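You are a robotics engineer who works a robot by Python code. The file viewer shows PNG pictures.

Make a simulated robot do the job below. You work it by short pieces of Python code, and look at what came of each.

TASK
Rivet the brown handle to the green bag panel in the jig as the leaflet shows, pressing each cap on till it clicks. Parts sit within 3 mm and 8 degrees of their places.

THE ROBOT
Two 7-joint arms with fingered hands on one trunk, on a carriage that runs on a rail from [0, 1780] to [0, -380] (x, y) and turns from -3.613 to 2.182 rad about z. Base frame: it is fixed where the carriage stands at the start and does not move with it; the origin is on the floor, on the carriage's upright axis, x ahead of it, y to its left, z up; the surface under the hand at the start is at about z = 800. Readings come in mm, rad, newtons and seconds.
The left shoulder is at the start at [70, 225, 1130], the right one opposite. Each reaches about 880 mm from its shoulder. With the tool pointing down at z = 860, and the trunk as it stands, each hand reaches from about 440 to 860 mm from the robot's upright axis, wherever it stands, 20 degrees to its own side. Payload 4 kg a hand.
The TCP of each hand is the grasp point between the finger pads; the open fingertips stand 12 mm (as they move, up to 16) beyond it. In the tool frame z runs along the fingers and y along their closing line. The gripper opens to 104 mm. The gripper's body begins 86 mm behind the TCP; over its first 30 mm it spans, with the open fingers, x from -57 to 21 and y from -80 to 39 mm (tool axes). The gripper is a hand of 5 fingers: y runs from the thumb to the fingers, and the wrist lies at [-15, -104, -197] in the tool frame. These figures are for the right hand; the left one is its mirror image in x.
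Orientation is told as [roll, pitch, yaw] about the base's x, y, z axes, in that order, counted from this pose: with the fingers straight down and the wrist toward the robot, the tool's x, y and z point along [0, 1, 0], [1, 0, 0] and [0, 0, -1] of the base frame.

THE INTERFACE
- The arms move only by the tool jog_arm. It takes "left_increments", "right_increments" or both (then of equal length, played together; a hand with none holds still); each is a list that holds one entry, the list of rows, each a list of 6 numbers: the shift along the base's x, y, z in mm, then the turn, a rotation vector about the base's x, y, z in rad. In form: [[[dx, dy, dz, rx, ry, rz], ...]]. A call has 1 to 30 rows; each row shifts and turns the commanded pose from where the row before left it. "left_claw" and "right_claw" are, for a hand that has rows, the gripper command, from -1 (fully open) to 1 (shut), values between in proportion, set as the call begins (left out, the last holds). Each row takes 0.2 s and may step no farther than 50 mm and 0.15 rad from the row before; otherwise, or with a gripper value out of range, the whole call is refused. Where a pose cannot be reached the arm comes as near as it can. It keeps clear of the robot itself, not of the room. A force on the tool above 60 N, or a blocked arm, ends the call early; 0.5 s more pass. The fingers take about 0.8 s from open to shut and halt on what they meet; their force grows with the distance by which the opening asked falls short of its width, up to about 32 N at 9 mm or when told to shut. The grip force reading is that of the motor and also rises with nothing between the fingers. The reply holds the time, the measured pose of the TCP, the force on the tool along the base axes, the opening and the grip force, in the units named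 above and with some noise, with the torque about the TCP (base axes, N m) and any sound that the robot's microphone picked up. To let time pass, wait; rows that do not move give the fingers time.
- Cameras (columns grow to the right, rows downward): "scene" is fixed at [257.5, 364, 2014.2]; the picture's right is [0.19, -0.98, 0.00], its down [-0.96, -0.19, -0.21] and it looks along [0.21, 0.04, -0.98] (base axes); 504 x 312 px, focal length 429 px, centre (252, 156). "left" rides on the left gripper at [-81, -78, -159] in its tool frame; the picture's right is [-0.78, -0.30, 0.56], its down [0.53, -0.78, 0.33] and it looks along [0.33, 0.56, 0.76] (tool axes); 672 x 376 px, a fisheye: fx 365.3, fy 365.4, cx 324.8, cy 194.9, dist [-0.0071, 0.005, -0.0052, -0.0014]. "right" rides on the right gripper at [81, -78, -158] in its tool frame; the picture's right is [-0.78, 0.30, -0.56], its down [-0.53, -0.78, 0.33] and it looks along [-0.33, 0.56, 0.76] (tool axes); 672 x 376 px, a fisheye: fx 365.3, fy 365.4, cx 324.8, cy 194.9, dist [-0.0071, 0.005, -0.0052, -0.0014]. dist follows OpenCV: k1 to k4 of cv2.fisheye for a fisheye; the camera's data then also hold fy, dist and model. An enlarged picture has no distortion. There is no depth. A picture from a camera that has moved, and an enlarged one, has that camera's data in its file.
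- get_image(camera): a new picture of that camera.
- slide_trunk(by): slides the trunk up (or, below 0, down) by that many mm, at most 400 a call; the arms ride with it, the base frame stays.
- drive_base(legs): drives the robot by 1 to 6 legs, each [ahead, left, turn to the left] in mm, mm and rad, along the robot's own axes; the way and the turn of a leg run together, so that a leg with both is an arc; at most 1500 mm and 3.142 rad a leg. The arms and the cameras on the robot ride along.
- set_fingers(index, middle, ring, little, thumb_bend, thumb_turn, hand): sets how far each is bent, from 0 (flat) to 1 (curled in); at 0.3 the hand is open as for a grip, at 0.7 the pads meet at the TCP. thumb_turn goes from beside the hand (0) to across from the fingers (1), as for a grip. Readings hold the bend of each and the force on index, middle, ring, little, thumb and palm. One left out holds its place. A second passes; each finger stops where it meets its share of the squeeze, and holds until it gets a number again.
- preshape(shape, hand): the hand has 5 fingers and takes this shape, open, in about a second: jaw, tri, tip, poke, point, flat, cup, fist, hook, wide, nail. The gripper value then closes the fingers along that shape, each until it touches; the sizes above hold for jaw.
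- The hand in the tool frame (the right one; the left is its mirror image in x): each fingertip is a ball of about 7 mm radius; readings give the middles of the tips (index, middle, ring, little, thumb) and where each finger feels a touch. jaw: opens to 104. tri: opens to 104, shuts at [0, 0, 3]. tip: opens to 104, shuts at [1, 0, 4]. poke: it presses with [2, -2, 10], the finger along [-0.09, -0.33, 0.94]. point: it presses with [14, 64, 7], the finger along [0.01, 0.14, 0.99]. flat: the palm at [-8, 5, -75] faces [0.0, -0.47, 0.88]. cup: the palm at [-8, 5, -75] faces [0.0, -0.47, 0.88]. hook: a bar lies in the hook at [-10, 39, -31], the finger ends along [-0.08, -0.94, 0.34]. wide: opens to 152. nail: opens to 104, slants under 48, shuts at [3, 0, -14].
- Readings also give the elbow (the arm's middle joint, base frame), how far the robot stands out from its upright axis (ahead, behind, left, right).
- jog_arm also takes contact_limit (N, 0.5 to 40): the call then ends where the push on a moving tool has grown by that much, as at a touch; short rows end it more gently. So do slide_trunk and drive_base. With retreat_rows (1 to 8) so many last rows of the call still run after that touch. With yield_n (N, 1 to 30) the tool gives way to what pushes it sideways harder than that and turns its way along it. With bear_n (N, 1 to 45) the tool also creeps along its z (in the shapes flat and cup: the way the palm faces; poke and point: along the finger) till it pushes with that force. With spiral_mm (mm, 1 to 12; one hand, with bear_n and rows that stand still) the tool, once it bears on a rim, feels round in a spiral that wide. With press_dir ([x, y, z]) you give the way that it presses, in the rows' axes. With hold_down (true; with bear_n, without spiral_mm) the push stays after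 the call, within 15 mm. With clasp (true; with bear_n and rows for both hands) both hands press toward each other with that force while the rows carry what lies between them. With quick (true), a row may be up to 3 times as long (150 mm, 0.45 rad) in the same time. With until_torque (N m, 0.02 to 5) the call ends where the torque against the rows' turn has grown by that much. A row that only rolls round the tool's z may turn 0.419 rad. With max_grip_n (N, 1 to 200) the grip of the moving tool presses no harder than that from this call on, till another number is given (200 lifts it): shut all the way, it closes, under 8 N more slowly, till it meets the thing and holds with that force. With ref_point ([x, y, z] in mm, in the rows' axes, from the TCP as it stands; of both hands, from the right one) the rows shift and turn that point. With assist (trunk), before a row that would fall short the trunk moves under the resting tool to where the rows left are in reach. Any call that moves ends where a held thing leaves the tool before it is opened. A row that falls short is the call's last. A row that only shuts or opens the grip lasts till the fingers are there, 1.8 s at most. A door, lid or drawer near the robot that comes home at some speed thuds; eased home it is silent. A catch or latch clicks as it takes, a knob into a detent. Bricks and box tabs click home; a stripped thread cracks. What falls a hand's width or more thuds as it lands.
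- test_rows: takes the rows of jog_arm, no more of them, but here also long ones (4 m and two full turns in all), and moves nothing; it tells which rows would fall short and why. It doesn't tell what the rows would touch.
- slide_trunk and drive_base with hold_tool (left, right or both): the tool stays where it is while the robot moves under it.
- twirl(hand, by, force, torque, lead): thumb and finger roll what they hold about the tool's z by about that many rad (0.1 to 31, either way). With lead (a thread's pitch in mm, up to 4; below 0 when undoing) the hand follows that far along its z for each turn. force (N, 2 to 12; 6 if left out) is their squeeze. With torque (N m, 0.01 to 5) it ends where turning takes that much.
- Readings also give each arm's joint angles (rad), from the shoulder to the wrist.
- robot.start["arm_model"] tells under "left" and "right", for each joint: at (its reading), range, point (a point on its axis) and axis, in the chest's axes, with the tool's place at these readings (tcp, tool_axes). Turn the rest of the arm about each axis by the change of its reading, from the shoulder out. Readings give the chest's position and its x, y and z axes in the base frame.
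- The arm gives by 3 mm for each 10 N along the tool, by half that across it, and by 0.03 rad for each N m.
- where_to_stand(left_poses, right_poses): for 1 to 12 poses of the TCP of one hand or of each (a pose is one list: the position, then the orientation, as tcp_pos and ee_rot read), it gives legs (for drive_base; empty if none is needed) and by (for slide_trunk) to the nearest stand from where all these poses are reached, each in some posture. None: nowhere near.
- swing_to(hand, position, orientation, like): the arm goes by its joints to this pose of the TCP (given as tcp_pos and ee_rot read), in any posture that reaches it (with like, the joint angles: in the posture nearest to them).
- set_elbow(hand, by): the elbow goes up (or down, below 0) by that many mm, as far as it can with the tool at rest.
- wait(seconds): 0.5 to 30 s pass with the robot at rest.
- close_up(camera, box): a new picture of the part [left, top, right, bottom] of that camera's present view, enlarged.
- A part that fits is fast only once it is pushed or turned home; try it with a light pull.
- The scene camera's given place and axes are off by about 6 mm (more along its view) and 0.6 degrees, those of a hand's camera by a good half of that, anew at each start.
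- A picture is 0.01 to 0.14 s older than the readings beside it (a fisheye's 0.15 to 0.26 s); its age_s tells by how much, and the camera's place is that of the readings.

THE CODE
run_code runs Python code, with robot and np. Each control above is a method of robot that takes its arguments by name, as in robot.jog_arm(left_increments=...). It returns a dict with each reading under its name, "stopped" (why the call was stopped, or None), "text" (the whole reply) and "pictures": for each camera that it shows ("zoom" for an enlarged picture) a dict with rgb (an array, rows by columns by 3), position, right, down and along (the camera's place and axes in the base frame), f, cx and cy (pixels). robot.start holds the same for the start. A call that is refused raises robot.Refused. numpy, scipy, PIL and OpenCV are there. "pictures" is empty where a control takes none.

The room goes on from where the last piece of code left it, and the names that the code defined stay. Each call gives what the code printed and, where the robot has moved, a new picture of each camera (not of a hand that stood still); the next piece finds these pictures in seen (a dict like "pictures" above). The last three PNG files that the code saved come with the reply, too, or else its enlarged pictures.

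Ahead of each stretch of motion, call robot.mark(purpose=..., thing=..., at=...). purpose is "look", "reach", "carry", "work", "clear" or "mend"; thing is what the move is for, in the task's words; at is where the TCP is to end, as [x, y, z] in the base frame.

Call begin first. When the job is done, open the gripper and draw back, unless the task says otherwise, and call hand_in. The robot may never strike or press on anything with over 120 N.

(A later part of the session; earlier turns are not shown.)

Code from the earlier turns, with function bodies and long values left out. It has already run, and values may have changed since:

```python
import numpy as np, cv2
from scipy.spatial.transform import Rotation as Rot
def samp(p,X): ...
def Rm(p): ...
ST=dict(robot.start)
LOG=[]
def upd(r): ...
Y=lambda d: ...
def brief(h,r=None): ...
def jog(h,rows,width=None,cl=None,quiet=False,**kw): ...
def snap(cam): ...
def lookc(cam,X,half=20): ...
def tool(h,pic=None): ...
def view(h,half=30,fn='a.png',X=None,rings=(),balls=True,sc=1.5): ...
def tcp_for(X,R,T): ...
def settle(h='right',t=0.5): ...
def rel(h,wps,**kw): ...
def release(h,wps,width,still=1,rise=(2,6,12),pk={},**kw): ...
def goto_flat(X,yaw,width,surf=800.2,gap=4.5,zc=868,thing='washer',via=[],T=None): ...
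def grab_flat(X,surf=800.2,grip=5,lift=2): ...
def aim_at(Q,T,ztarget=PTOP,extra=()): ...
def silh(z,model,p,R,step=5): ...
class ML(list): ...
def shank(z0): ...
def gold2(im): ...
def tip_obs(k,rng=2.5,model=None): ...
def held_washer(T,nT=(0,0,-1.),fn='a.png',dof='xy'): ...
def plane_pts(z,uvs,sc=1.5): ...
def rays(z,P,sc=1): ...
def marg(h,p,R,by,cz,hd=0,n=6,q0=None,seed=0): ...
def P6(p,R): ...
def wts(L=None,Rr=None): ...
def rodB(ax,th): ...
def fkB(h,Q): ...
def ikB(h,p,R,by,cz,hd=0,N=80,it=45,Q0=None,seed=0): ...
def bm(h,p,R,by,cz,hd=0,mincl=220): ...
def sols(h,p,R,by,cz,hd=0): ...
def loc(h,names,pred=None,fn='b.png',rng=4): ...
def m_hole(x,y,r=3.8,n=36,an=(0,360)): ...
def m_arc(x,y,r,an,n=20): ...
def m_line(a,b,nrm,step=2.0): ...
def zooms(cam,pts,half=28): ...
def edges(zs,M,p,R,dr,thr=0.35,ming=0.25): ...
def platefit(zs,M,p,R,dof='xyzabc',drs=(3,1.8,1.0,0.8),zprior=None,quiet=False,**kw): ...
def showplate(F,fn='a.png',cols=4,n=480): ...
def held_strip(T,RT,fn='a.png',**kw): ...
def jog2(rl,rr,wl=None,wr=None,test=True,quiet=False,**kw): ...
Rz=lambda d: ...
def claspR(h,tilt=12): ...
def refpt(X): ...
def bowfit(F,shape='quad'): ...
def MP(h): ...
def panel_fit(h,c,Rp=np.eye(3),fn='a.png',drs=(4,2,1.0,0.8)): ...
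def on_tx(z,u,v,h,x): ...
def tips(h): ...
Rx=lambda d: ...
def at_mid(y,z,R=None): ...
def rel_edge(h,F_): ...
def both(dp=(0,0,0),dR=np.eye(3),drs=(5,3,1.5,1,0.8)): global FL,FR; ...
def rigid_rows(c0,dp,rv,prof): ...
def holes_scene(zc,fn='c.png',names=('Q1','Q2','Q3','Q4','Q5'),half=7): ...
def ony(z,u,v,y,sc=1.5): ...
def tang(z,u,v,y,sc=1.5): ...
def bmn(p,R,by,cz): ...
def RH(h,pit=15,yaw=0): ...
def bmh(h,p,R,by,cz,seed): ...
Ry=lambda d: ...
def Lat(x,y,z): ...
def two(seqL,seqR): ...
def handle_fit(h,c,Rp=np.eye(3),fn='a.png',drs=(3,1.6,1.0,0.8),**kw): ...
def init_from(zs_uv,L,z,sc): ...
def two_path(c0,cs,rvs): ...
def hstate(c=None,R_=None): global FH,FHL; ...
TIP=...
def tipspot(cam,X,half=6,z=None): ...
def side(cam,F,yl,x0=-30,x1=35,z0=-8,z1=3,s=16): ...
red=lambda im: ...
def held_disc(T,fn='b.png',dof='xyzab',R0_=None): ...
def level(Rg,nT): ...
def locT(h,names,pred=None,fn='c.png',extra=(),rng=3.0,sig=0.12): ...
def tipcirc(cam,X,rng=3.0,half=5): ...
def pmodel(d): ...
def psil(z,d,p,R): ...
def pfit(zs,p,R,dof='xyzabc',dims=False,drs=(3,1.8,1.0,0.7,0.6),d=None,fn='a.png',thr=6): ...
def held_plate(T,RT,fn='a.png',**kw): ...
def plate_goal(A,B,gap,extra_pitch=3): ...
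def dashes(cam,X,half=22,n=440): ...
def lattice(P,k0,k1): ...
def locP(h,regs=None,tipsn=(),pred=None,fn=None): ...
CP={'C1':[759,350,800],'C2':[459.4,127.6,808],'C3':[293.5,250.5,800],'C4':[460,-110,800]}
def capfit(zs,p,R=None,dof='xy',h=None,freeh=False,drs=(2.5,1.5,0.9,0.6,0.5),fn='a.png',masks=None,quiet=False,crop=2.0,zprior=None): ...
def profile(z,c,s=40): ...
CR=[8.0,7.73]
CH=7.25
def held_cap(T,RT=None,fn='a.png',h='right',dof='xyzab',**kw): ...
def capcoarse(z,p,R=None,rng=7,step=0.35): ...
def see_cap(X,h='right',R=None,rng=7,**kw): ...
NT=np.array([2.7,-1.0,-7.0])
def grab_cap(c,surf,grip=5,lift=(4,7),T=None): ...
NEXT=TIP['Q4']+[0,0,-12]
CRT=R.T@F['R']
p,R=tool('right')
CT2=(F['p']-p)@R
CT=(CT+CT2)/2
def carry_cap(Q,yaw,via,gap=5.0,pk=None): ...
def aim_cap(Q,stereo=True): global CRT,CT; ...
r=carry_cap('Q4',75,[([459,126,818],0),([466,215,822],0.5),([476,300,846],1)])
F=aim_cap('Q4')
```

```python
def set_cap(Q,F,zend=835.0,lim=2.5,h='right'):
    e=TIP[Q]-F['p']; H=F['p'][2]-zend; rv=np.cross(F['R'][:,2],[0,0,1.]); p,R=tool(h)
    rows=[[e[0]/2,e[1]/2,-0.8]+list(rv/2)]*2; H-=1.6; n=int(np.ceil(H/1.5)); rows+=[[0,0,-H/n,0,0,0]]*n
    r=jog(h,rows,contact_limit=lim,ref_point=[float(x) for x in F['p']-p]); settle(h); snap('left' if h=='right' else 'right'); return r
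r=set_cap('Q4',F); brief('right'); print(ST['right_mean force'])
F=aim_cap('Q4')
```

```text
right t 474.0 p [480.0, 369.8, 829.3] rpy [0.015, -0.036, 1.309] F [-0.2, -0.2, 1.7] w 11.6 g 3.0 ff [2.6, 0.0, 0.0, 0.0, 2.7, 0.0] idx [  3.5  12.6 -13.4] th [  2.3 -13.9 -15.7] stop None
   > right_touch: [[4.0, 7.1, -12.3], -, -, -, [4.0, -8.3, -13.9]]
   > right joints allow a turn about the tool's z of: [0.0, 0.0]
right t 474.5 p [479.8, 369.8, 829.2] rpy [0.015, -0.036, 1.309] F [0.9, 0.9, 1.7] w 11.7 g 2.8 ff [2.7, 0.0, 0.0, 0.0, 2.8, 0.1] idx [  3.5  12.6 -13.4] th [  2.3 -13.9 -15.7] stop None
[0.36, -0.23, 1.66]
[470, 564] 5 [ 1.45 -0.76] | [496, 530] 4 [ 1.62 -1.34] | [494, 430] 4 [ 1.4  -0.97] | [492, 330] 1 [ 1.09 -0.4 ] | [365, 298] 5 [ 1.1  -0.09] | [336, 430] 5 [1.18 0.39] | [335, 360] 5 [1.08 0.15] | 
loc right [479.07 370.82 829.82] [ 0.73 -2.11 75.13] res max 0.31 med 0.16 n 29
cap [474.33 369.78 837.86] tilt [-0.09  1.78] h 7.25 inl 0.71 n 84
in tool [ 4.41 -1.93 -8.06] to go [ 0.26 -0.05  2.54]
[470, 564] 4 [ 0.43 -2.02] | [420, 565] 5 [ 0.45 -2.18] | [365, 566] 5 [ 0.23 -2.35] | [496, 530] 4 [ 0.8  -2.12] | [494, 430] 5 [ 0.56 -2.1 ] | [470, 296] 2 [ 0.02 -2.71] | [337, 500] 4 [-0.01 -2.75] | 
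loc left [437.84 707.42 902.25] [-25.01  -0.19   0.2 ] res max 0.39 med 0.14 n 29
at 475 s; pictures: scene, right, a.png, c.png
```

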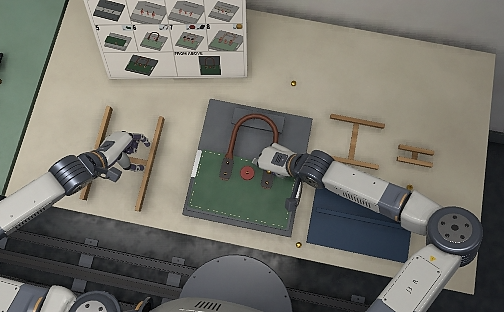

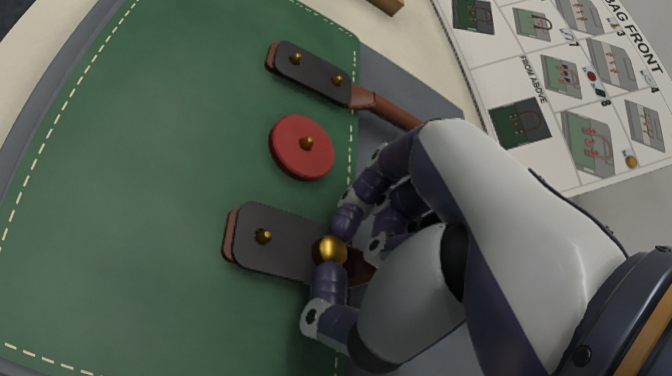

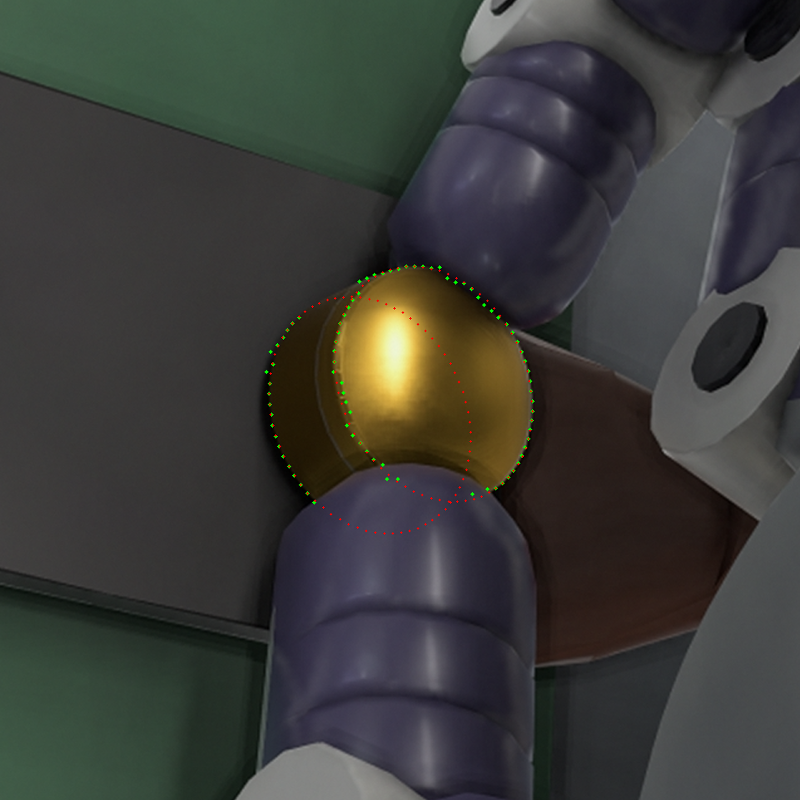

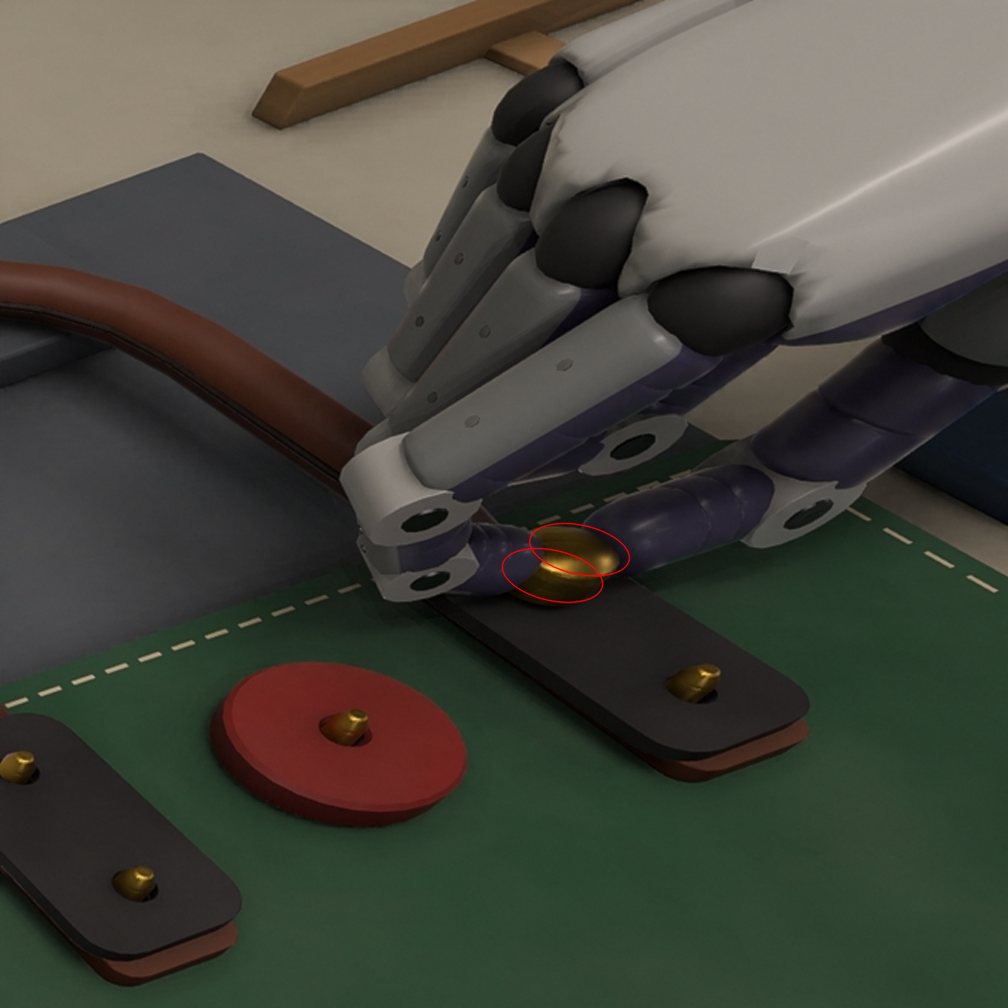

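```python
def fetch_cap(X,yaw,via=(),gap=5.0,Rg=None,zc=862,width=29):
    Rg=Y(yaw) if Rg is None else Rg; g=tcp_for(np.array(X)+[0,0,gap],Rg,NT); p,R=tool('right')
    robot.mark(purpose='reach',thing='cap',at=[float(x) for x in g-[0,0,gap]])
    W=[(np.r_[p[:2],zc],None)]+list(via)+[(np.r_[g[:2],g[2]+30],Rg),(g,Rg)]
    r=release('right',W,width,still=2,rise=(3,8,12),pk=dict(v=48,acc=12,blend=22)); snap('left')
    F=see_cap(X); p,R=tool('right'); F_=capfit([F['z']],F['p'],dof='xyz',drs=(0.6,0.5),fn=None); print('in tool',(F['p']-p)@R); return F,F_
F,F_=fetch_cap(CP['C4'],70,via=[([470,100,862],Y(72))])
locP('left'); Fl=see_cap(TIP['Q4']-[0,0,3.2],h='left',rng=2,dof='xyab',fn='c.png')
Fs=see_cap(TIP['Q4']-[0,0,3.2],h='scene',rng=2,fn='b.png') if snap('scene') else None
```

```text
right t 479.7 p [468.7, -113.5, 798.7] rpy [0.002, 0.001, 1.216] F [0.0, 0.4, 1.2] w 29.7 g 0.0 ff [0.1, 0.0, 0.0, 0.1, 0.0, 0.0] idx [  2.3  21.3 -14.3] th [  2.6 -22.2 -14.5] stop None
   > right joints allow a turn about the tool's z of: [0.873, -1.745]
  cam-tool [ 466.6  -113.38  797.93] [   5.38    3.06 1217.57]
cap [ 462.44 -113.63  800.  ] tilt [0. 0.] h 7.25 inl 0.85 n 103
cap [ 462.43 -113.64  800.01] tilt [0. 0.] h 7.25 inl 0.85 n 103
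in tool [ 3.83 -1.68 -2.05]
[470, 564] 4 [ 0.48 -2.1 ] | [420, 565] 5 [ 0.5  -2.27] | [365, 566] 5 [ 0.29 -2.44] | [496, 530] 5 [ 0.87 -2.22] | [494, 430] 5 [ 0.63 -2.25] | [470, 296] 5 [ 0.14 -2.74] | [337, 500] 4 [ 0.03 -2.83] | 
loc left [437.92 707.38 902.12] [-25.03  -0.17   0.22] res max 0.25 med 0.16 n 33
cap [474.93 371.95 837.2 ] tilt [-1.58 -3.87] h 7.25 inl 0.59 n 78
cap [474.98 369.91 837.2 ] tilt [0. 0.] h 7.25 inl 0.62 n 102
at 480 s; pictures: scene, right, a.png, c.png, b.png
```

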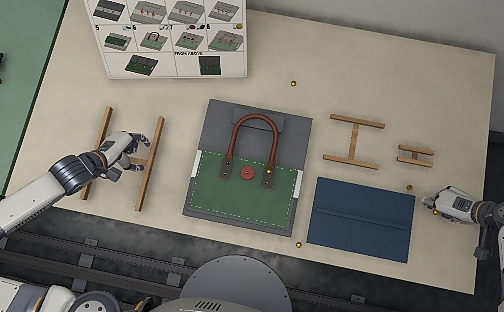

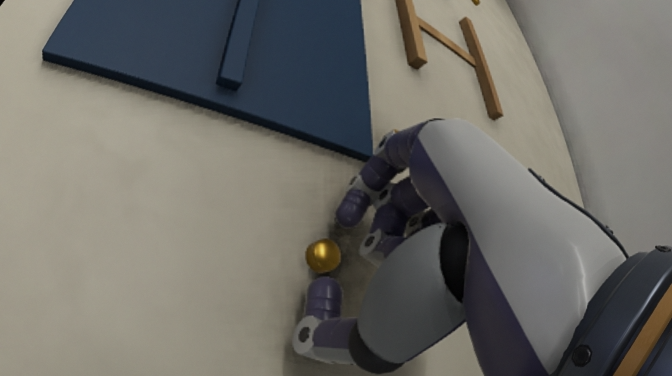

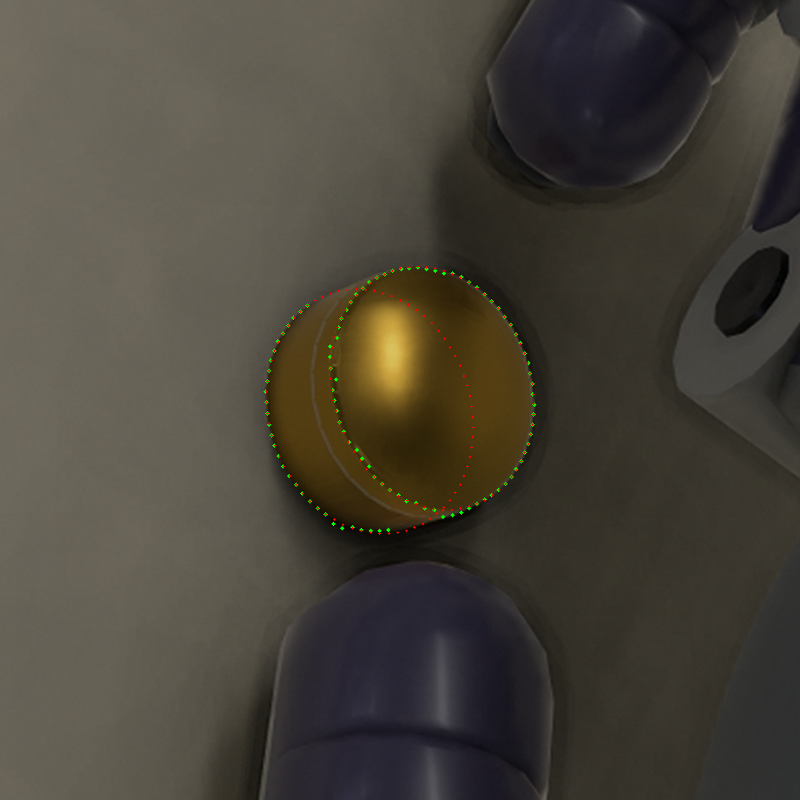

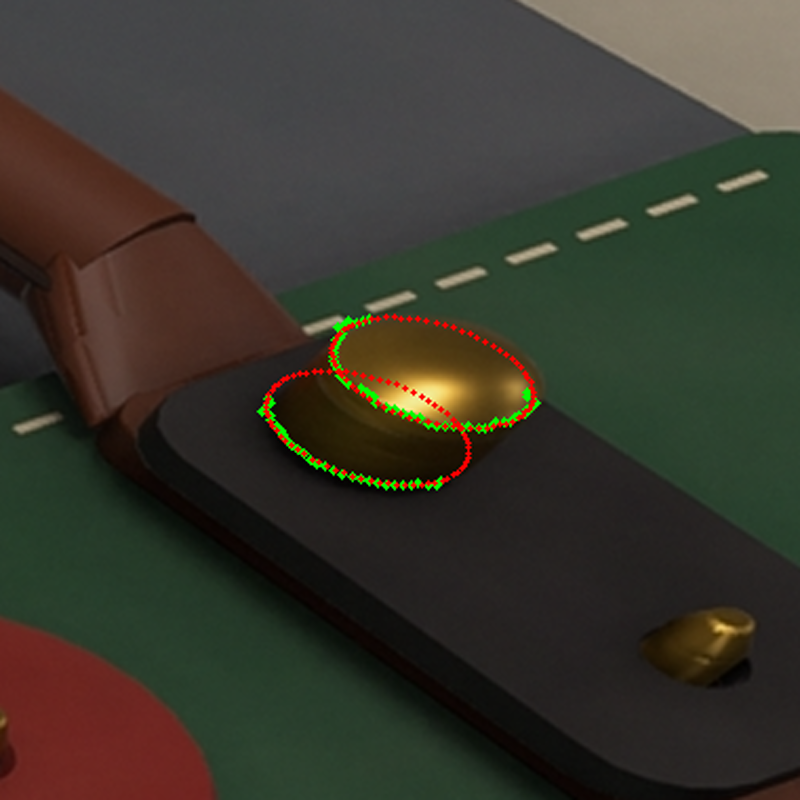

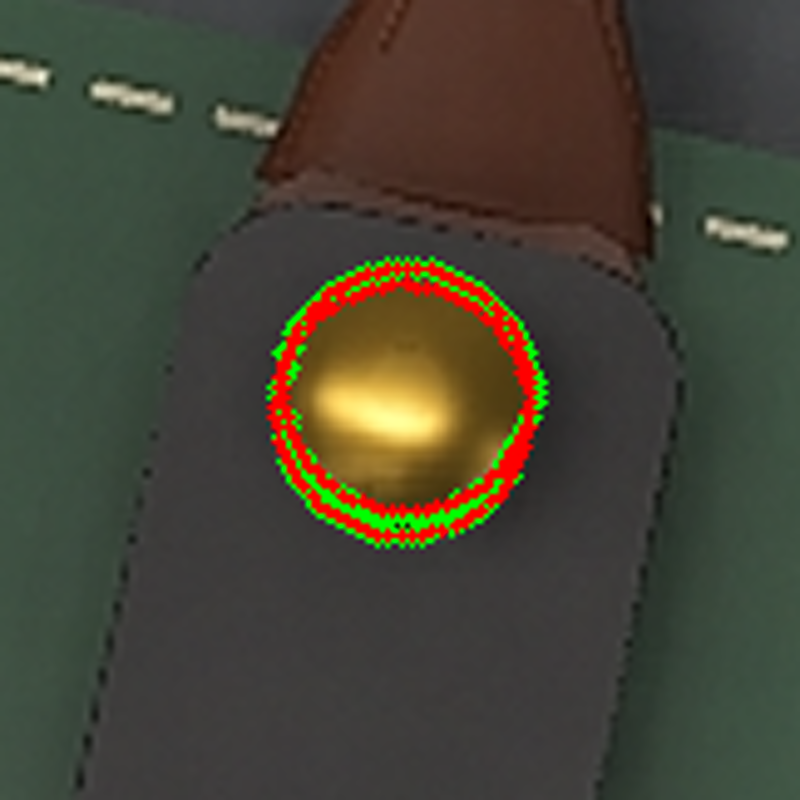

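```python
NT=np.array([2.8,-1.1,-7.0]); NEXT=TIP['Q3']+[0,0,-11]
grab_cap(F['p'],800.0)
p,R=tool('right'); F=see_cap(p+R@NT,rng=3,dof='xyzab',fn='b.png'); CT=(F['p']-p)@R; CRT=R.T@F['R']; print(CT)
```

```text
to go [-1.2  -0.19 -4.94]
right t 481.7 p [464.4, -113.0, 793.9] rpy [0.002, 0.0, 1.216] F [0.2, 0.4, 3.7] w 28.8 g 0.1 ff [3.7, 0.0, 0.1, 0.0, 0.1, 0.0] idx [  1.8  21.8 -14. ] th [  2.6 -22.2 -14.5] stop None
   > left_mean force: [0.03, 0.2, 0.35]
   > right_mean force: [0.38, 0.22, 2.2]
   > right_touch: [[5.7, 16.5, -6.7], -, -, -, -]
   > right joints allow a turn about the tool's z of: [0.873, -1.745]
right t 483.5 p [463.1, -113.1, 792.6] rpy [0.002, 0.001, 1.216] F [-0.1, -1.2, 1.6] w 11.6 g 4.6 ff [8.2, 0.0, 0.0, 0.0, 6.5, 0.1] idx [  3.9   7.5 -13.7] th [  2.8 -18.5 -15. ] stop None
   > left_mean force: [-0.13, -0.12, -0.2]
   > right_mean force: [-0.02, 0.68, 3.27]
   > right_touch: [[3.1, 4.2, -8.6], -, -, -, [1.6, -12.2, -11.0]]
   > right joints allow a turn about the tool's z of: [0.873, -1.745]
right t 484.9 p [465.2, -113.7, 801.6] rpy [0.002, 0.003, 1.216] F [-0.5, -0.5, -0.3] w 9.9 g 4.4 ff [4.8, 0.1, 0.1, 0.0, 4.9, 0.0] idx [  4.    8.8 -13.3] th [  2.7 -17.3 -15.3] stop None
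cap [ 461.28 -116.57  808.44] tilt [2.03 1.11] h 7.25 inl 0.75 n 79
[ 2.85 -4.99 -6.89]
at 485 s; pictures: scene, right, b.png
```

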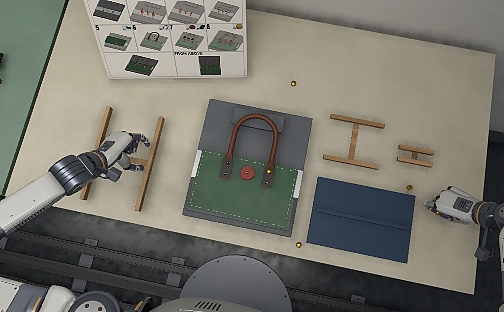

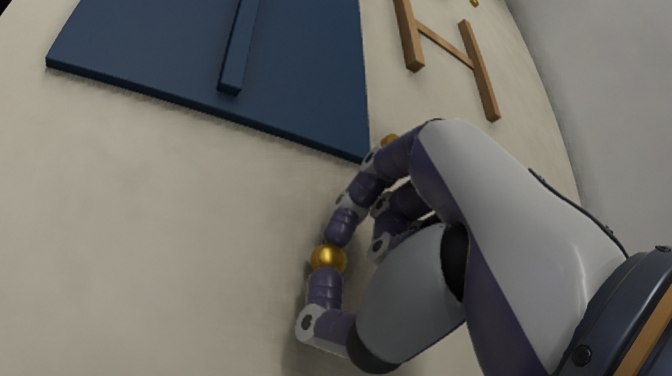

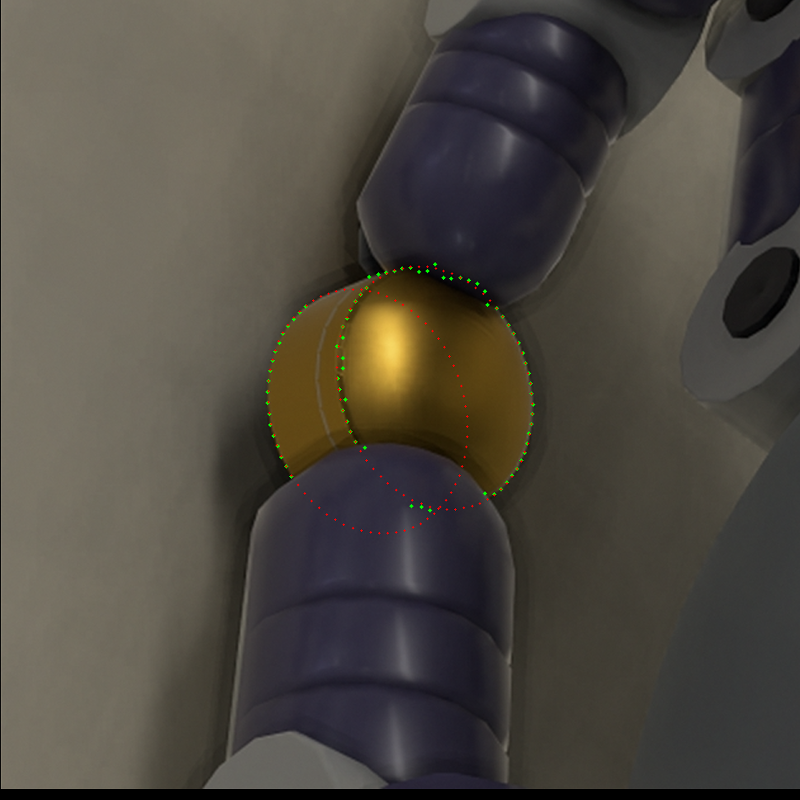

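```python
r=carry_cap('Q3',75,[([464,-105,817],0),([458,200,824],0.6),([457,310,846],1),([461,415,846],1)],pk=dict(v=40,acc=7,blend=20))
F=aim_cap('Q3')
```

```text
right t 489.3 p [462.1, 434.0, 840.7] rpy [-0.02, -0.03, 1.305] F [0.1, -0.4, -0.4] w 10.0 g 4.7 ff [4.8, 0.0, 0.0, 0.0, 4.7, 0.0] idx [  4.    8.8 -13.3] th [  2.7 -17.3 -15.3] stop None
   > right_touch: [[3.5, 4.3, -11.3], -, -, -, [2.6, -11.4, -12.9]]
   > right joints allow a turn about the tool's z of: [2.793, -2.967]
  cam-tool [460.51 433.9  839.36] [ -17.93  -30.68 1308.11]
[470, 564] 5 [-1.03 -1.36] | [420, 565] 5 [-0.65 -0.76] | [365, 566] 4 [-0.57 -0.2 ] | [496, 530] 4 [-0.83 -1.61] | [494, 430] 4 [-0.98 -1.02] | [337, 500] 5 [-0.74 -0.19] | [336, 430] 4 [-0.78 -0.37] | [335, 360] 5 [-0.77 -0.52] | 
loc right [461.21 434.64 839.67] [-1.3  -1.85 75.04] res max 0.37 med 0.13 n 36
cap [456.46 430.2  846.75] tilt [ 3.07 -3.04] h 7.25 inl 0.72 n 82
in tool [ 3.27 -5.29 -7.34] to go [ 2.58 -0.56 -6.35]
[470, 564] 4 [ 0.45 -2.  ] | [420, 565] 5 [ 0.49 -2.14] | [365, 566] 5 [ 0.27 -2.34] | [496, 530] 4 [ 0.83 -2.12] | [494, 430] 2 [ 0.66 -2.08] | [470, 296] 2 [ 0.08 -2.73] | [337, 500] 4 [ 0.02 -2.73] | 
loc left [438.01 707.39 902.27] [-24.99  -0.14   0.2 ] res max 0.33 med 0.14 n 26
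at 490 s; pictures: scene, right, a.png, c.png
```

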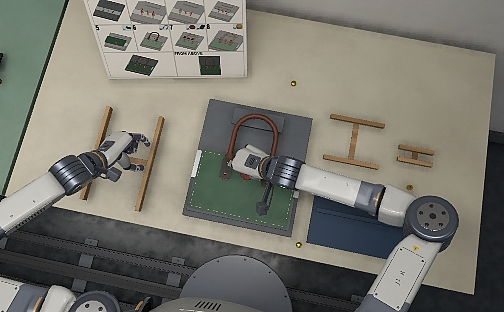

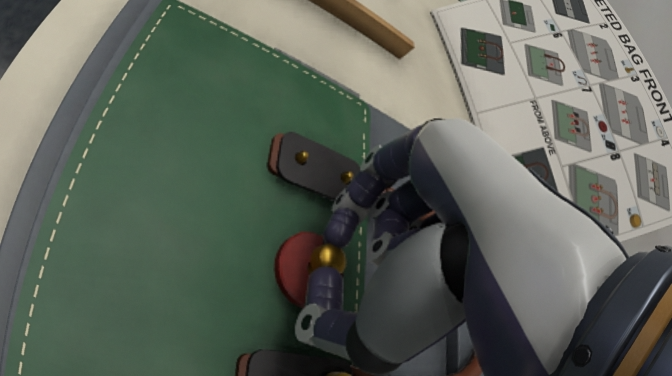

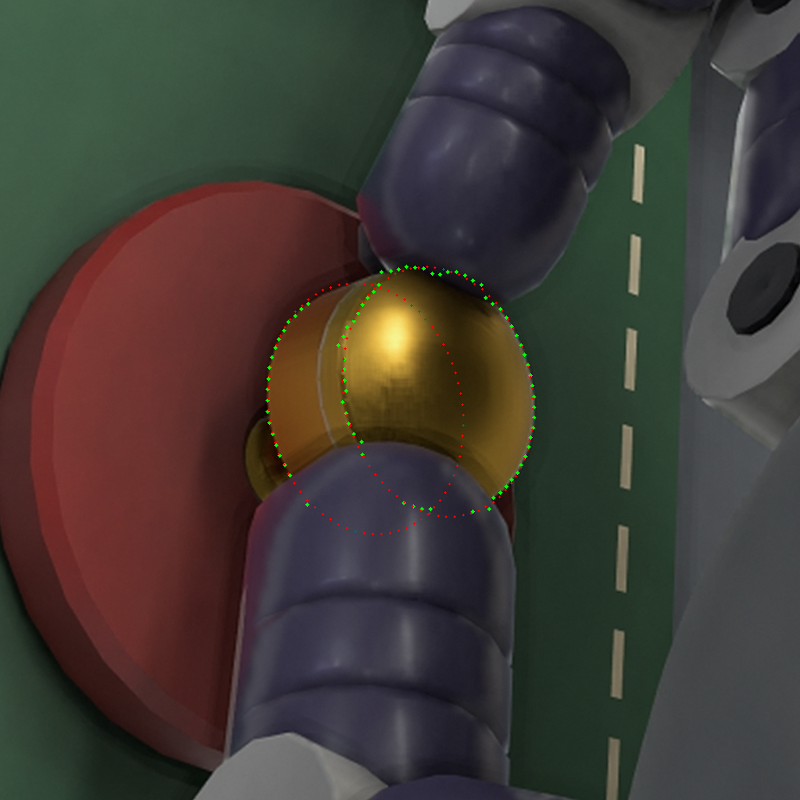

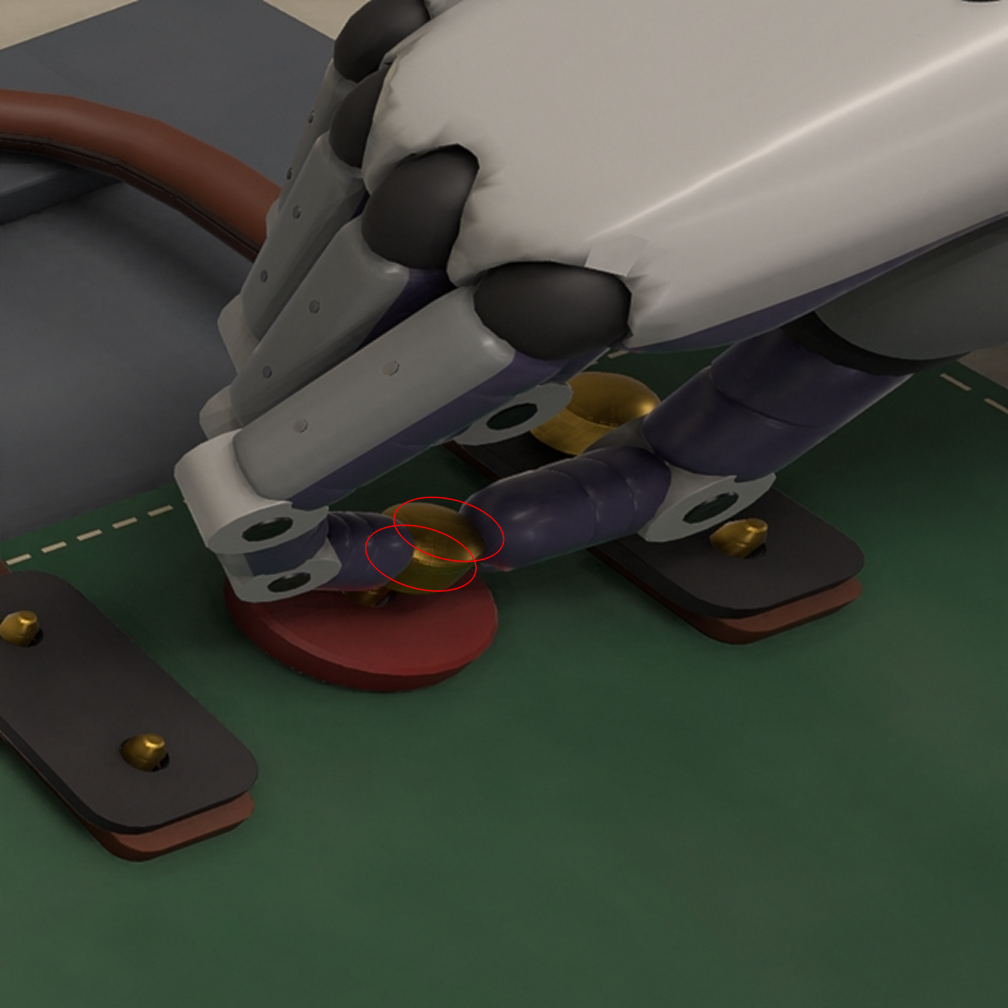

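```python
F['p']=F['p']+[0.25,0.2,-0.5]; F['R']=Rot.from_rotvec(np.cross([0,0,1.],F['R'][:,2])*0.4).as_matrix()
r=set_cap('Q3',F,zend=834.6); brief('right'); print(ST['right_mean force'])
F=aim_cap('Q3')
```

```text
right t 492.2 p [464.0, 431.7, 831.1] rpy [-0.047, -0.015, 1.308] F [-0.8, 1.1, -0.9] w 10.1 g 4.2 ff [5.0, 0.0, 0.0, 0.0, 4.7, 0.1] idx [  4.    8.8 -13.3] th [  2.8 -18.  -14.6] stop stopped in row 9 (right hand): the force on the tool changed by as much as was asked; the commanded pose now lies on the row's line, as far along as the tool got
   > right_touch: [[3.0, 4.0, -10.7], -, -, -, [2.5, -11.5, -12.9]]
   > right joints allow a turn about the tool's z of: [2.793, -2.967]
   > heard: snap
   > stopped in row 9 (right hand): the force on the tool changed by as much as was asked; the commanded pose now lies on the row's line, as far along as the tool got
right t 492.8 p [466.2, 432.6, 831.3] rpy [-0.047, -0.017, 1.308] F [0.1, 0.2, 0.0] w 10.1 g 4.6 ff [5.5, 0.0, 0.1, 0.1, 4.3, 0.0] idx [  4.    8.8 -13.3] th [  2.8 -18.  -14.6] stop None
[-0.12, 0.65, -0.05]
[470, 564] 5 [1.21 1.17] | [420, 565] 5 [0.99 1.22] | [365, 566] 3 [0.81 1.27] | [496, 530] 4 [1.86 0.77] | [494, 430] 3 [1.68 0.5 ] | [337, 500] 5 [0.56 0.93] | [336, 430] 5 [0.56 0.58] | [335, 360] 5 [0.56 0.32] | 
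loc right [463.76 433.38 830.45] [-2.68 -0.96 75.07] res max 0.43 med 0.12 n 35
cap [459.36 429.31 836.76] tilt [ 0.74 -1.04] h 7.25 inl 0.67 n 82
in tool [ 2.9  -4.96 -6.54] to go [-0.32  0.33  3.64]
[470, 564] 4 [ 0.55 -2.14] | [420, 565] 5 [ 0.49 -2.19] | [365, 566] 5 [ 0.3  -2.26] | [496, 530] 5 [ 1.04 -2.34] | [494, 430] 1 [ 0.89 -2.37] | [470, 296] 1 [ 0.3  -3.04] | [337, 500] 4 [ 0.06 -2.54] | 
loc left [438.22 707.4  902.17] [-24.98  -0.02   0.19] res max 0.31 med 0.10 n 25
at 493 s; pictures: scene, right, a.png, c.png
```

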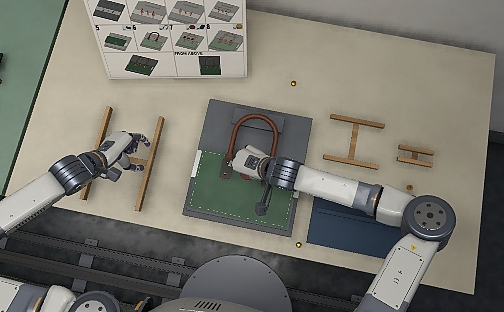

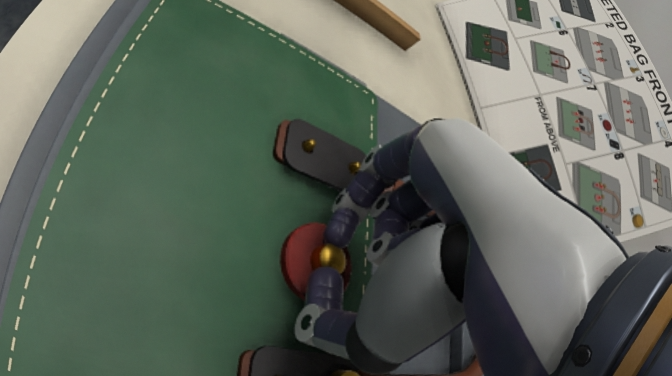

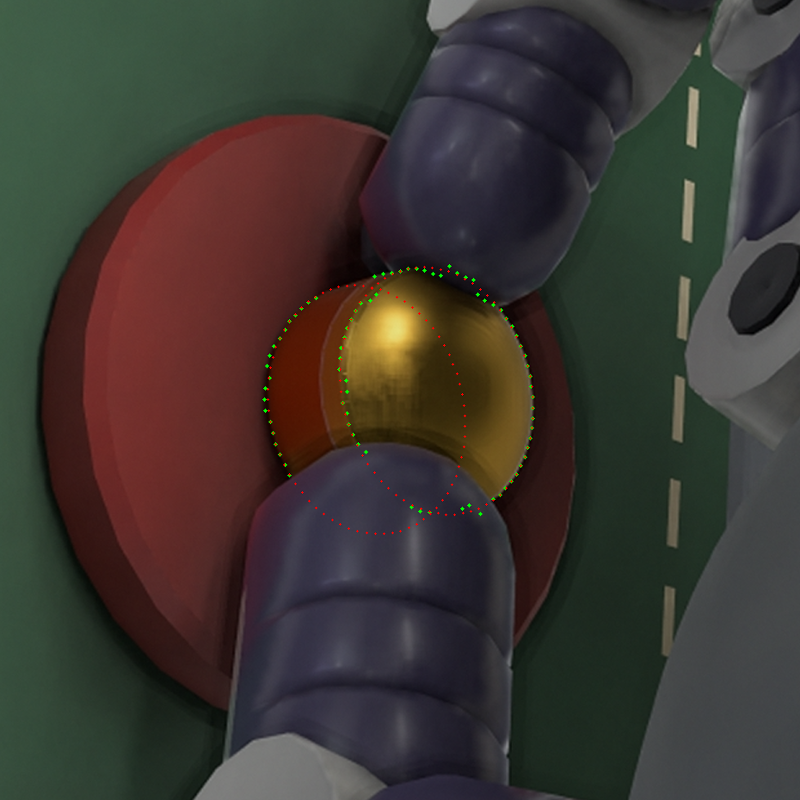

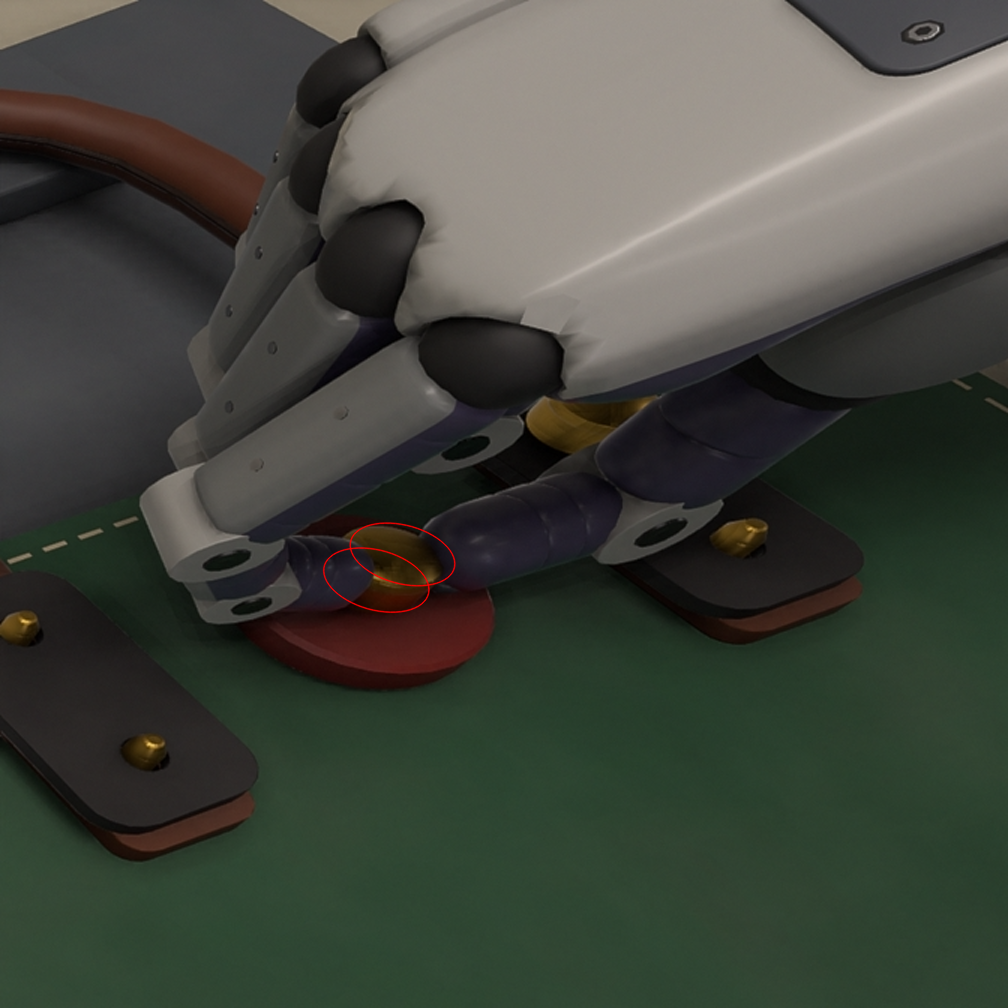

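```python
p,R=tool('right'); robot.mark(purpose='work',thing='cap',at=[float(x) for x in p+[0,0,1.5]])
r=jog('right',[[0,0,0.75,0,0,0]]*2+[[0]*6]*4); snap('right'); snap('left')
F=aim_cap('Q3')
print([ (l['time_s'],[x for x in l['text'].split('\n') if 'heard' in x]) for l in LOG if 'heard' in l.get('text','')])
```

```text
right t 494.0 p [465.4, 432.5, 831.5] rpy [-0.047, -0.015, 1.308] F [-0.1, 0.8, -2.0] w 10.4 g 5.3 ff [5.0, 0.1, 0.0, 0.1, 4.4, 0.1] idx [  4.3   8.2 -13.8] th [  2.8 -18.  -14.6] stop None
   > left_mean force: [0.03, 0.26, -0.05]
   > right_mean force: [-0.2, 0.62, -1.8]
   > right_touch: [[1.9, 3.3, -10.0], -, -, -, [2.9, -11.8, -12.2]]
   > right joints allow a turn about the tool's z of: [2.793, -2.967]
[470, 564] 5 [ 1.01 -1.62] | [420, 565] 5 [ 0.93 -1.72] | [365, 566] 4 [ 0.96 -1.85] | [496, 530] 4 [ 1.46 -1.76] | [494, 430] 3 [ 1.5  -1.71] | [337, 500] 5 [ 0.91 -1.87] | [336, 430] 5 [ 0.94 -1.8 ] | [335, 360] 5 [ 0.98 -1.69] | 
loc right [463.49 433.27 830.96] [-2.6  -0.93 75.05] res max 0.33 med 0.11 n 36
cap [458.06 427.92 837.9 ] tilt [2.46 2.38] h 7.25 inl 0.54 n 82
in tool [ 3.54 -6.45 -7.21] to go [0.98 1.71 2.5 ]
[470, 564] 4 [ 0.7  -2.22] | [420, 565] 5 [ 0.55 -2.2 ] | [365, 566] 5 [ 0.31 -2.21] | [496, 530] 5 [ 1.25 -2.48] | [494, 430] 1 [ 1.12 -2.62] | [470, 296] 1 [ 0.48 -3.33] | [337, 500] 4 [ 0.11 -2.45] | 
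loc left [438.31 707.33 901.94] [-24.97   0.06   0.2 ] res max 0.26 med 0.08 n 25
[(492.2, ['heard: snap'])]
at 494 s; pictures: scene, a.png, c.png
```

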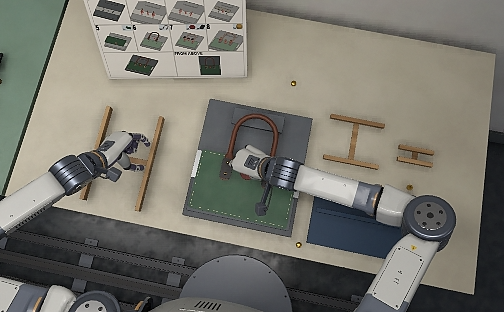

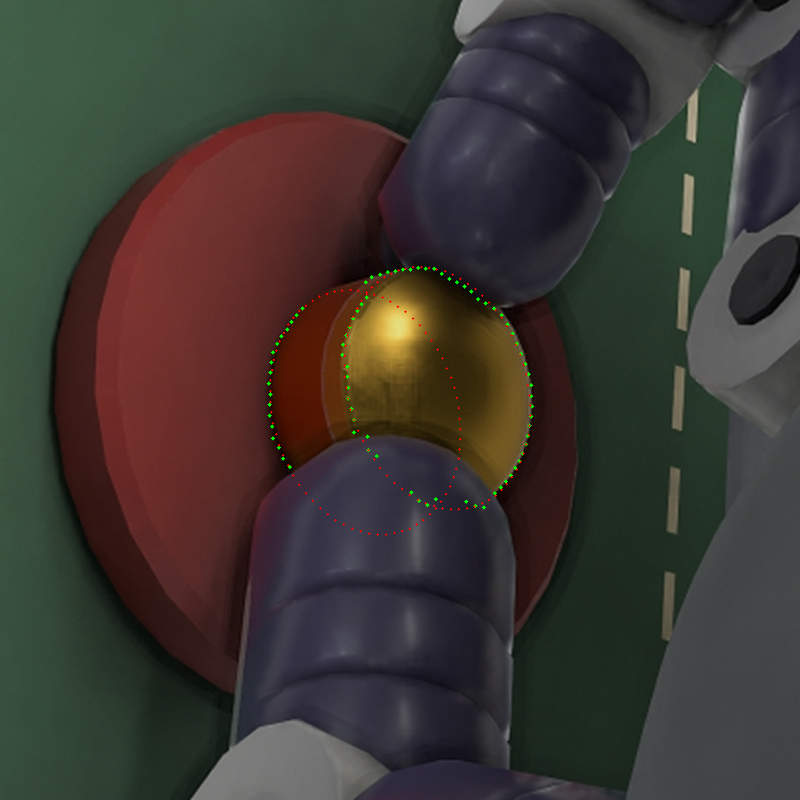

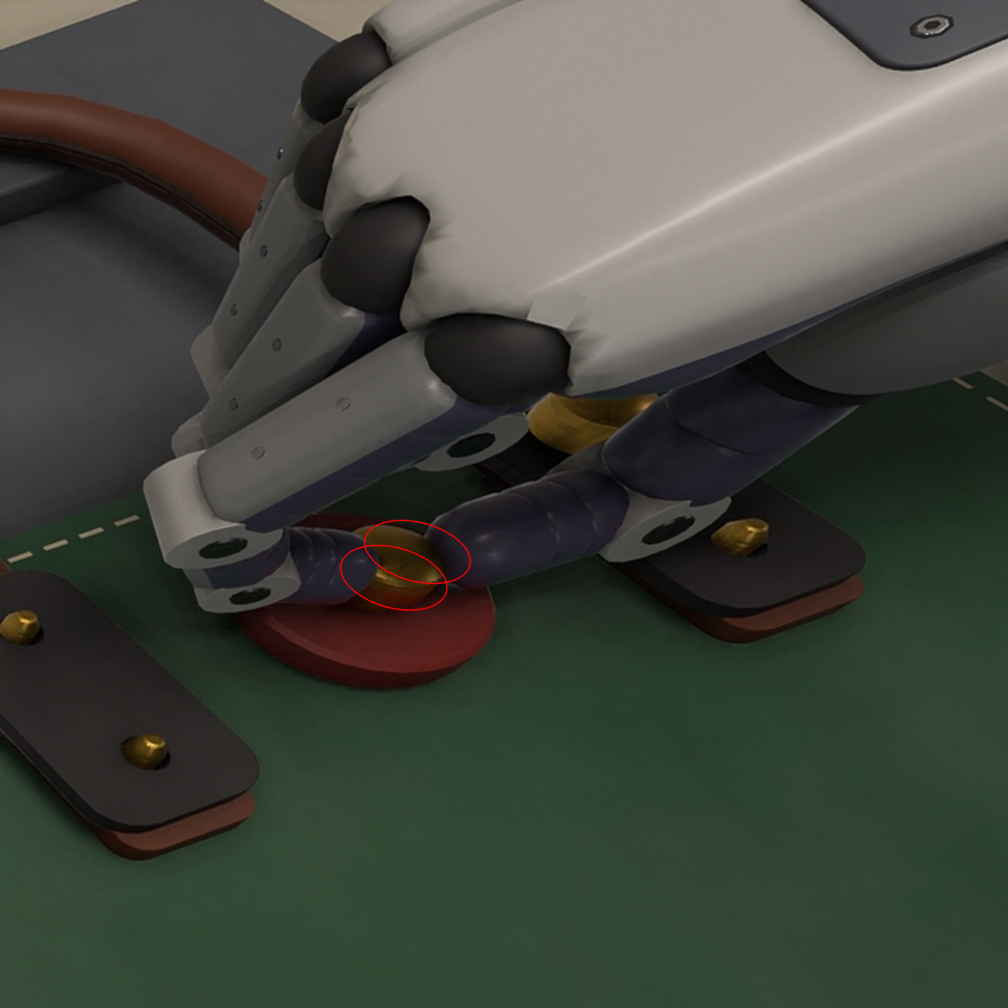

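```python
p,R=tool('right'); Rg=Y(75); c4=np.array([474.9,369.9,836.5]); g=tcp_for(c4+[0,0,4.0],Rg,NT)
robot.mark(purpose='reach',thing='cap',at=[float(x) for x in g-[0,0,3]])
r=release('right',[(np.r_[p[:2],847],None),(np.r_[g[:2],847],Rg),(g,Rg)],26,still=2,rise=(2,5),pk=dict(v=18,acc=5,blend=9)); snap('left')
p,R=locP('right'); F=see_cap(c4,rng=2.5); print('in tool',(F['p']-p)@R)
locP('left'); view('left',half=35,fn='c.png',X=[465,400,840],balls=False,rings=[(F['p'],8),(F['p']+[0,0,CH],7.73)])
F3=see_cap(TIP['Q3']-[0,0,4.5],rng=2.5,fn='b.png',dof='xyz')
```

```text
right t 497.6 p [479.8, 368.6, 837.2] rpy [-0.003, 0.003, 1.308] F [-0.3, 0.1, 0.3] w 26.2 g 0.1 ff [0.0, 0.0, 0.0, 0.0, 0.0, 0.1] idx [  1.8  21.2 -13.5] th [  1.3 -21.  -15.1] stop None
   > right joints allow a turn about the tool's z of: [0.0, -2.967]
  cam-tool [478.24 368.61 836.04] [  -2.86    5.04 1308.76]
[470, 564] 4 [ 0.23 -1.36] | [496, 530] 4 [ 0.67 -1.69] | [494, 430] 4 [ 0.69 -1.41] | [365, 298] 5 [ 0.37 -1.39] | [336, 430] 4 [ 0.1  -0.68] | [335, 360] 5 [ 0.11 -1.04] | 
loc right [477.83 370.01 835.67] [-0.3   0.13 75.01] res max 0.31 med 0.17 n 26
cap [474.99 370.55 836.5 ] tilt [0. 0.] h 7.25 inl 0.60 n 103
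in tool [ 2.88 -0.21 -0.84]
[470, 564] 4 [ 0.52 -2.06] | [420, 565] 5 [ 0.55 -2.27] | [365, 566] 5 [ 0.33 -2.48] | [496, 530] 4 [ 0.92 -2.17] | [494, 430] 4 [ 0.76 -2.17] | [492, 330] 4 [ 0.71 -2.32] | [470, 296] 2 [ 0.26 -2.8 ] | [337, 500] 4 [ 0.11 -2.88] | 
loc left [438.02 707.4  902.19] [-25.02  -0.16   0.15] res max 0.49 med 0.13 n 32
cap [459.   429.08 837.1 ] tilt [0. 0.] h 7.25 inl 0.71 n 102
at 498 s; pictures: scene, right, a.png, c.png, b.png
```

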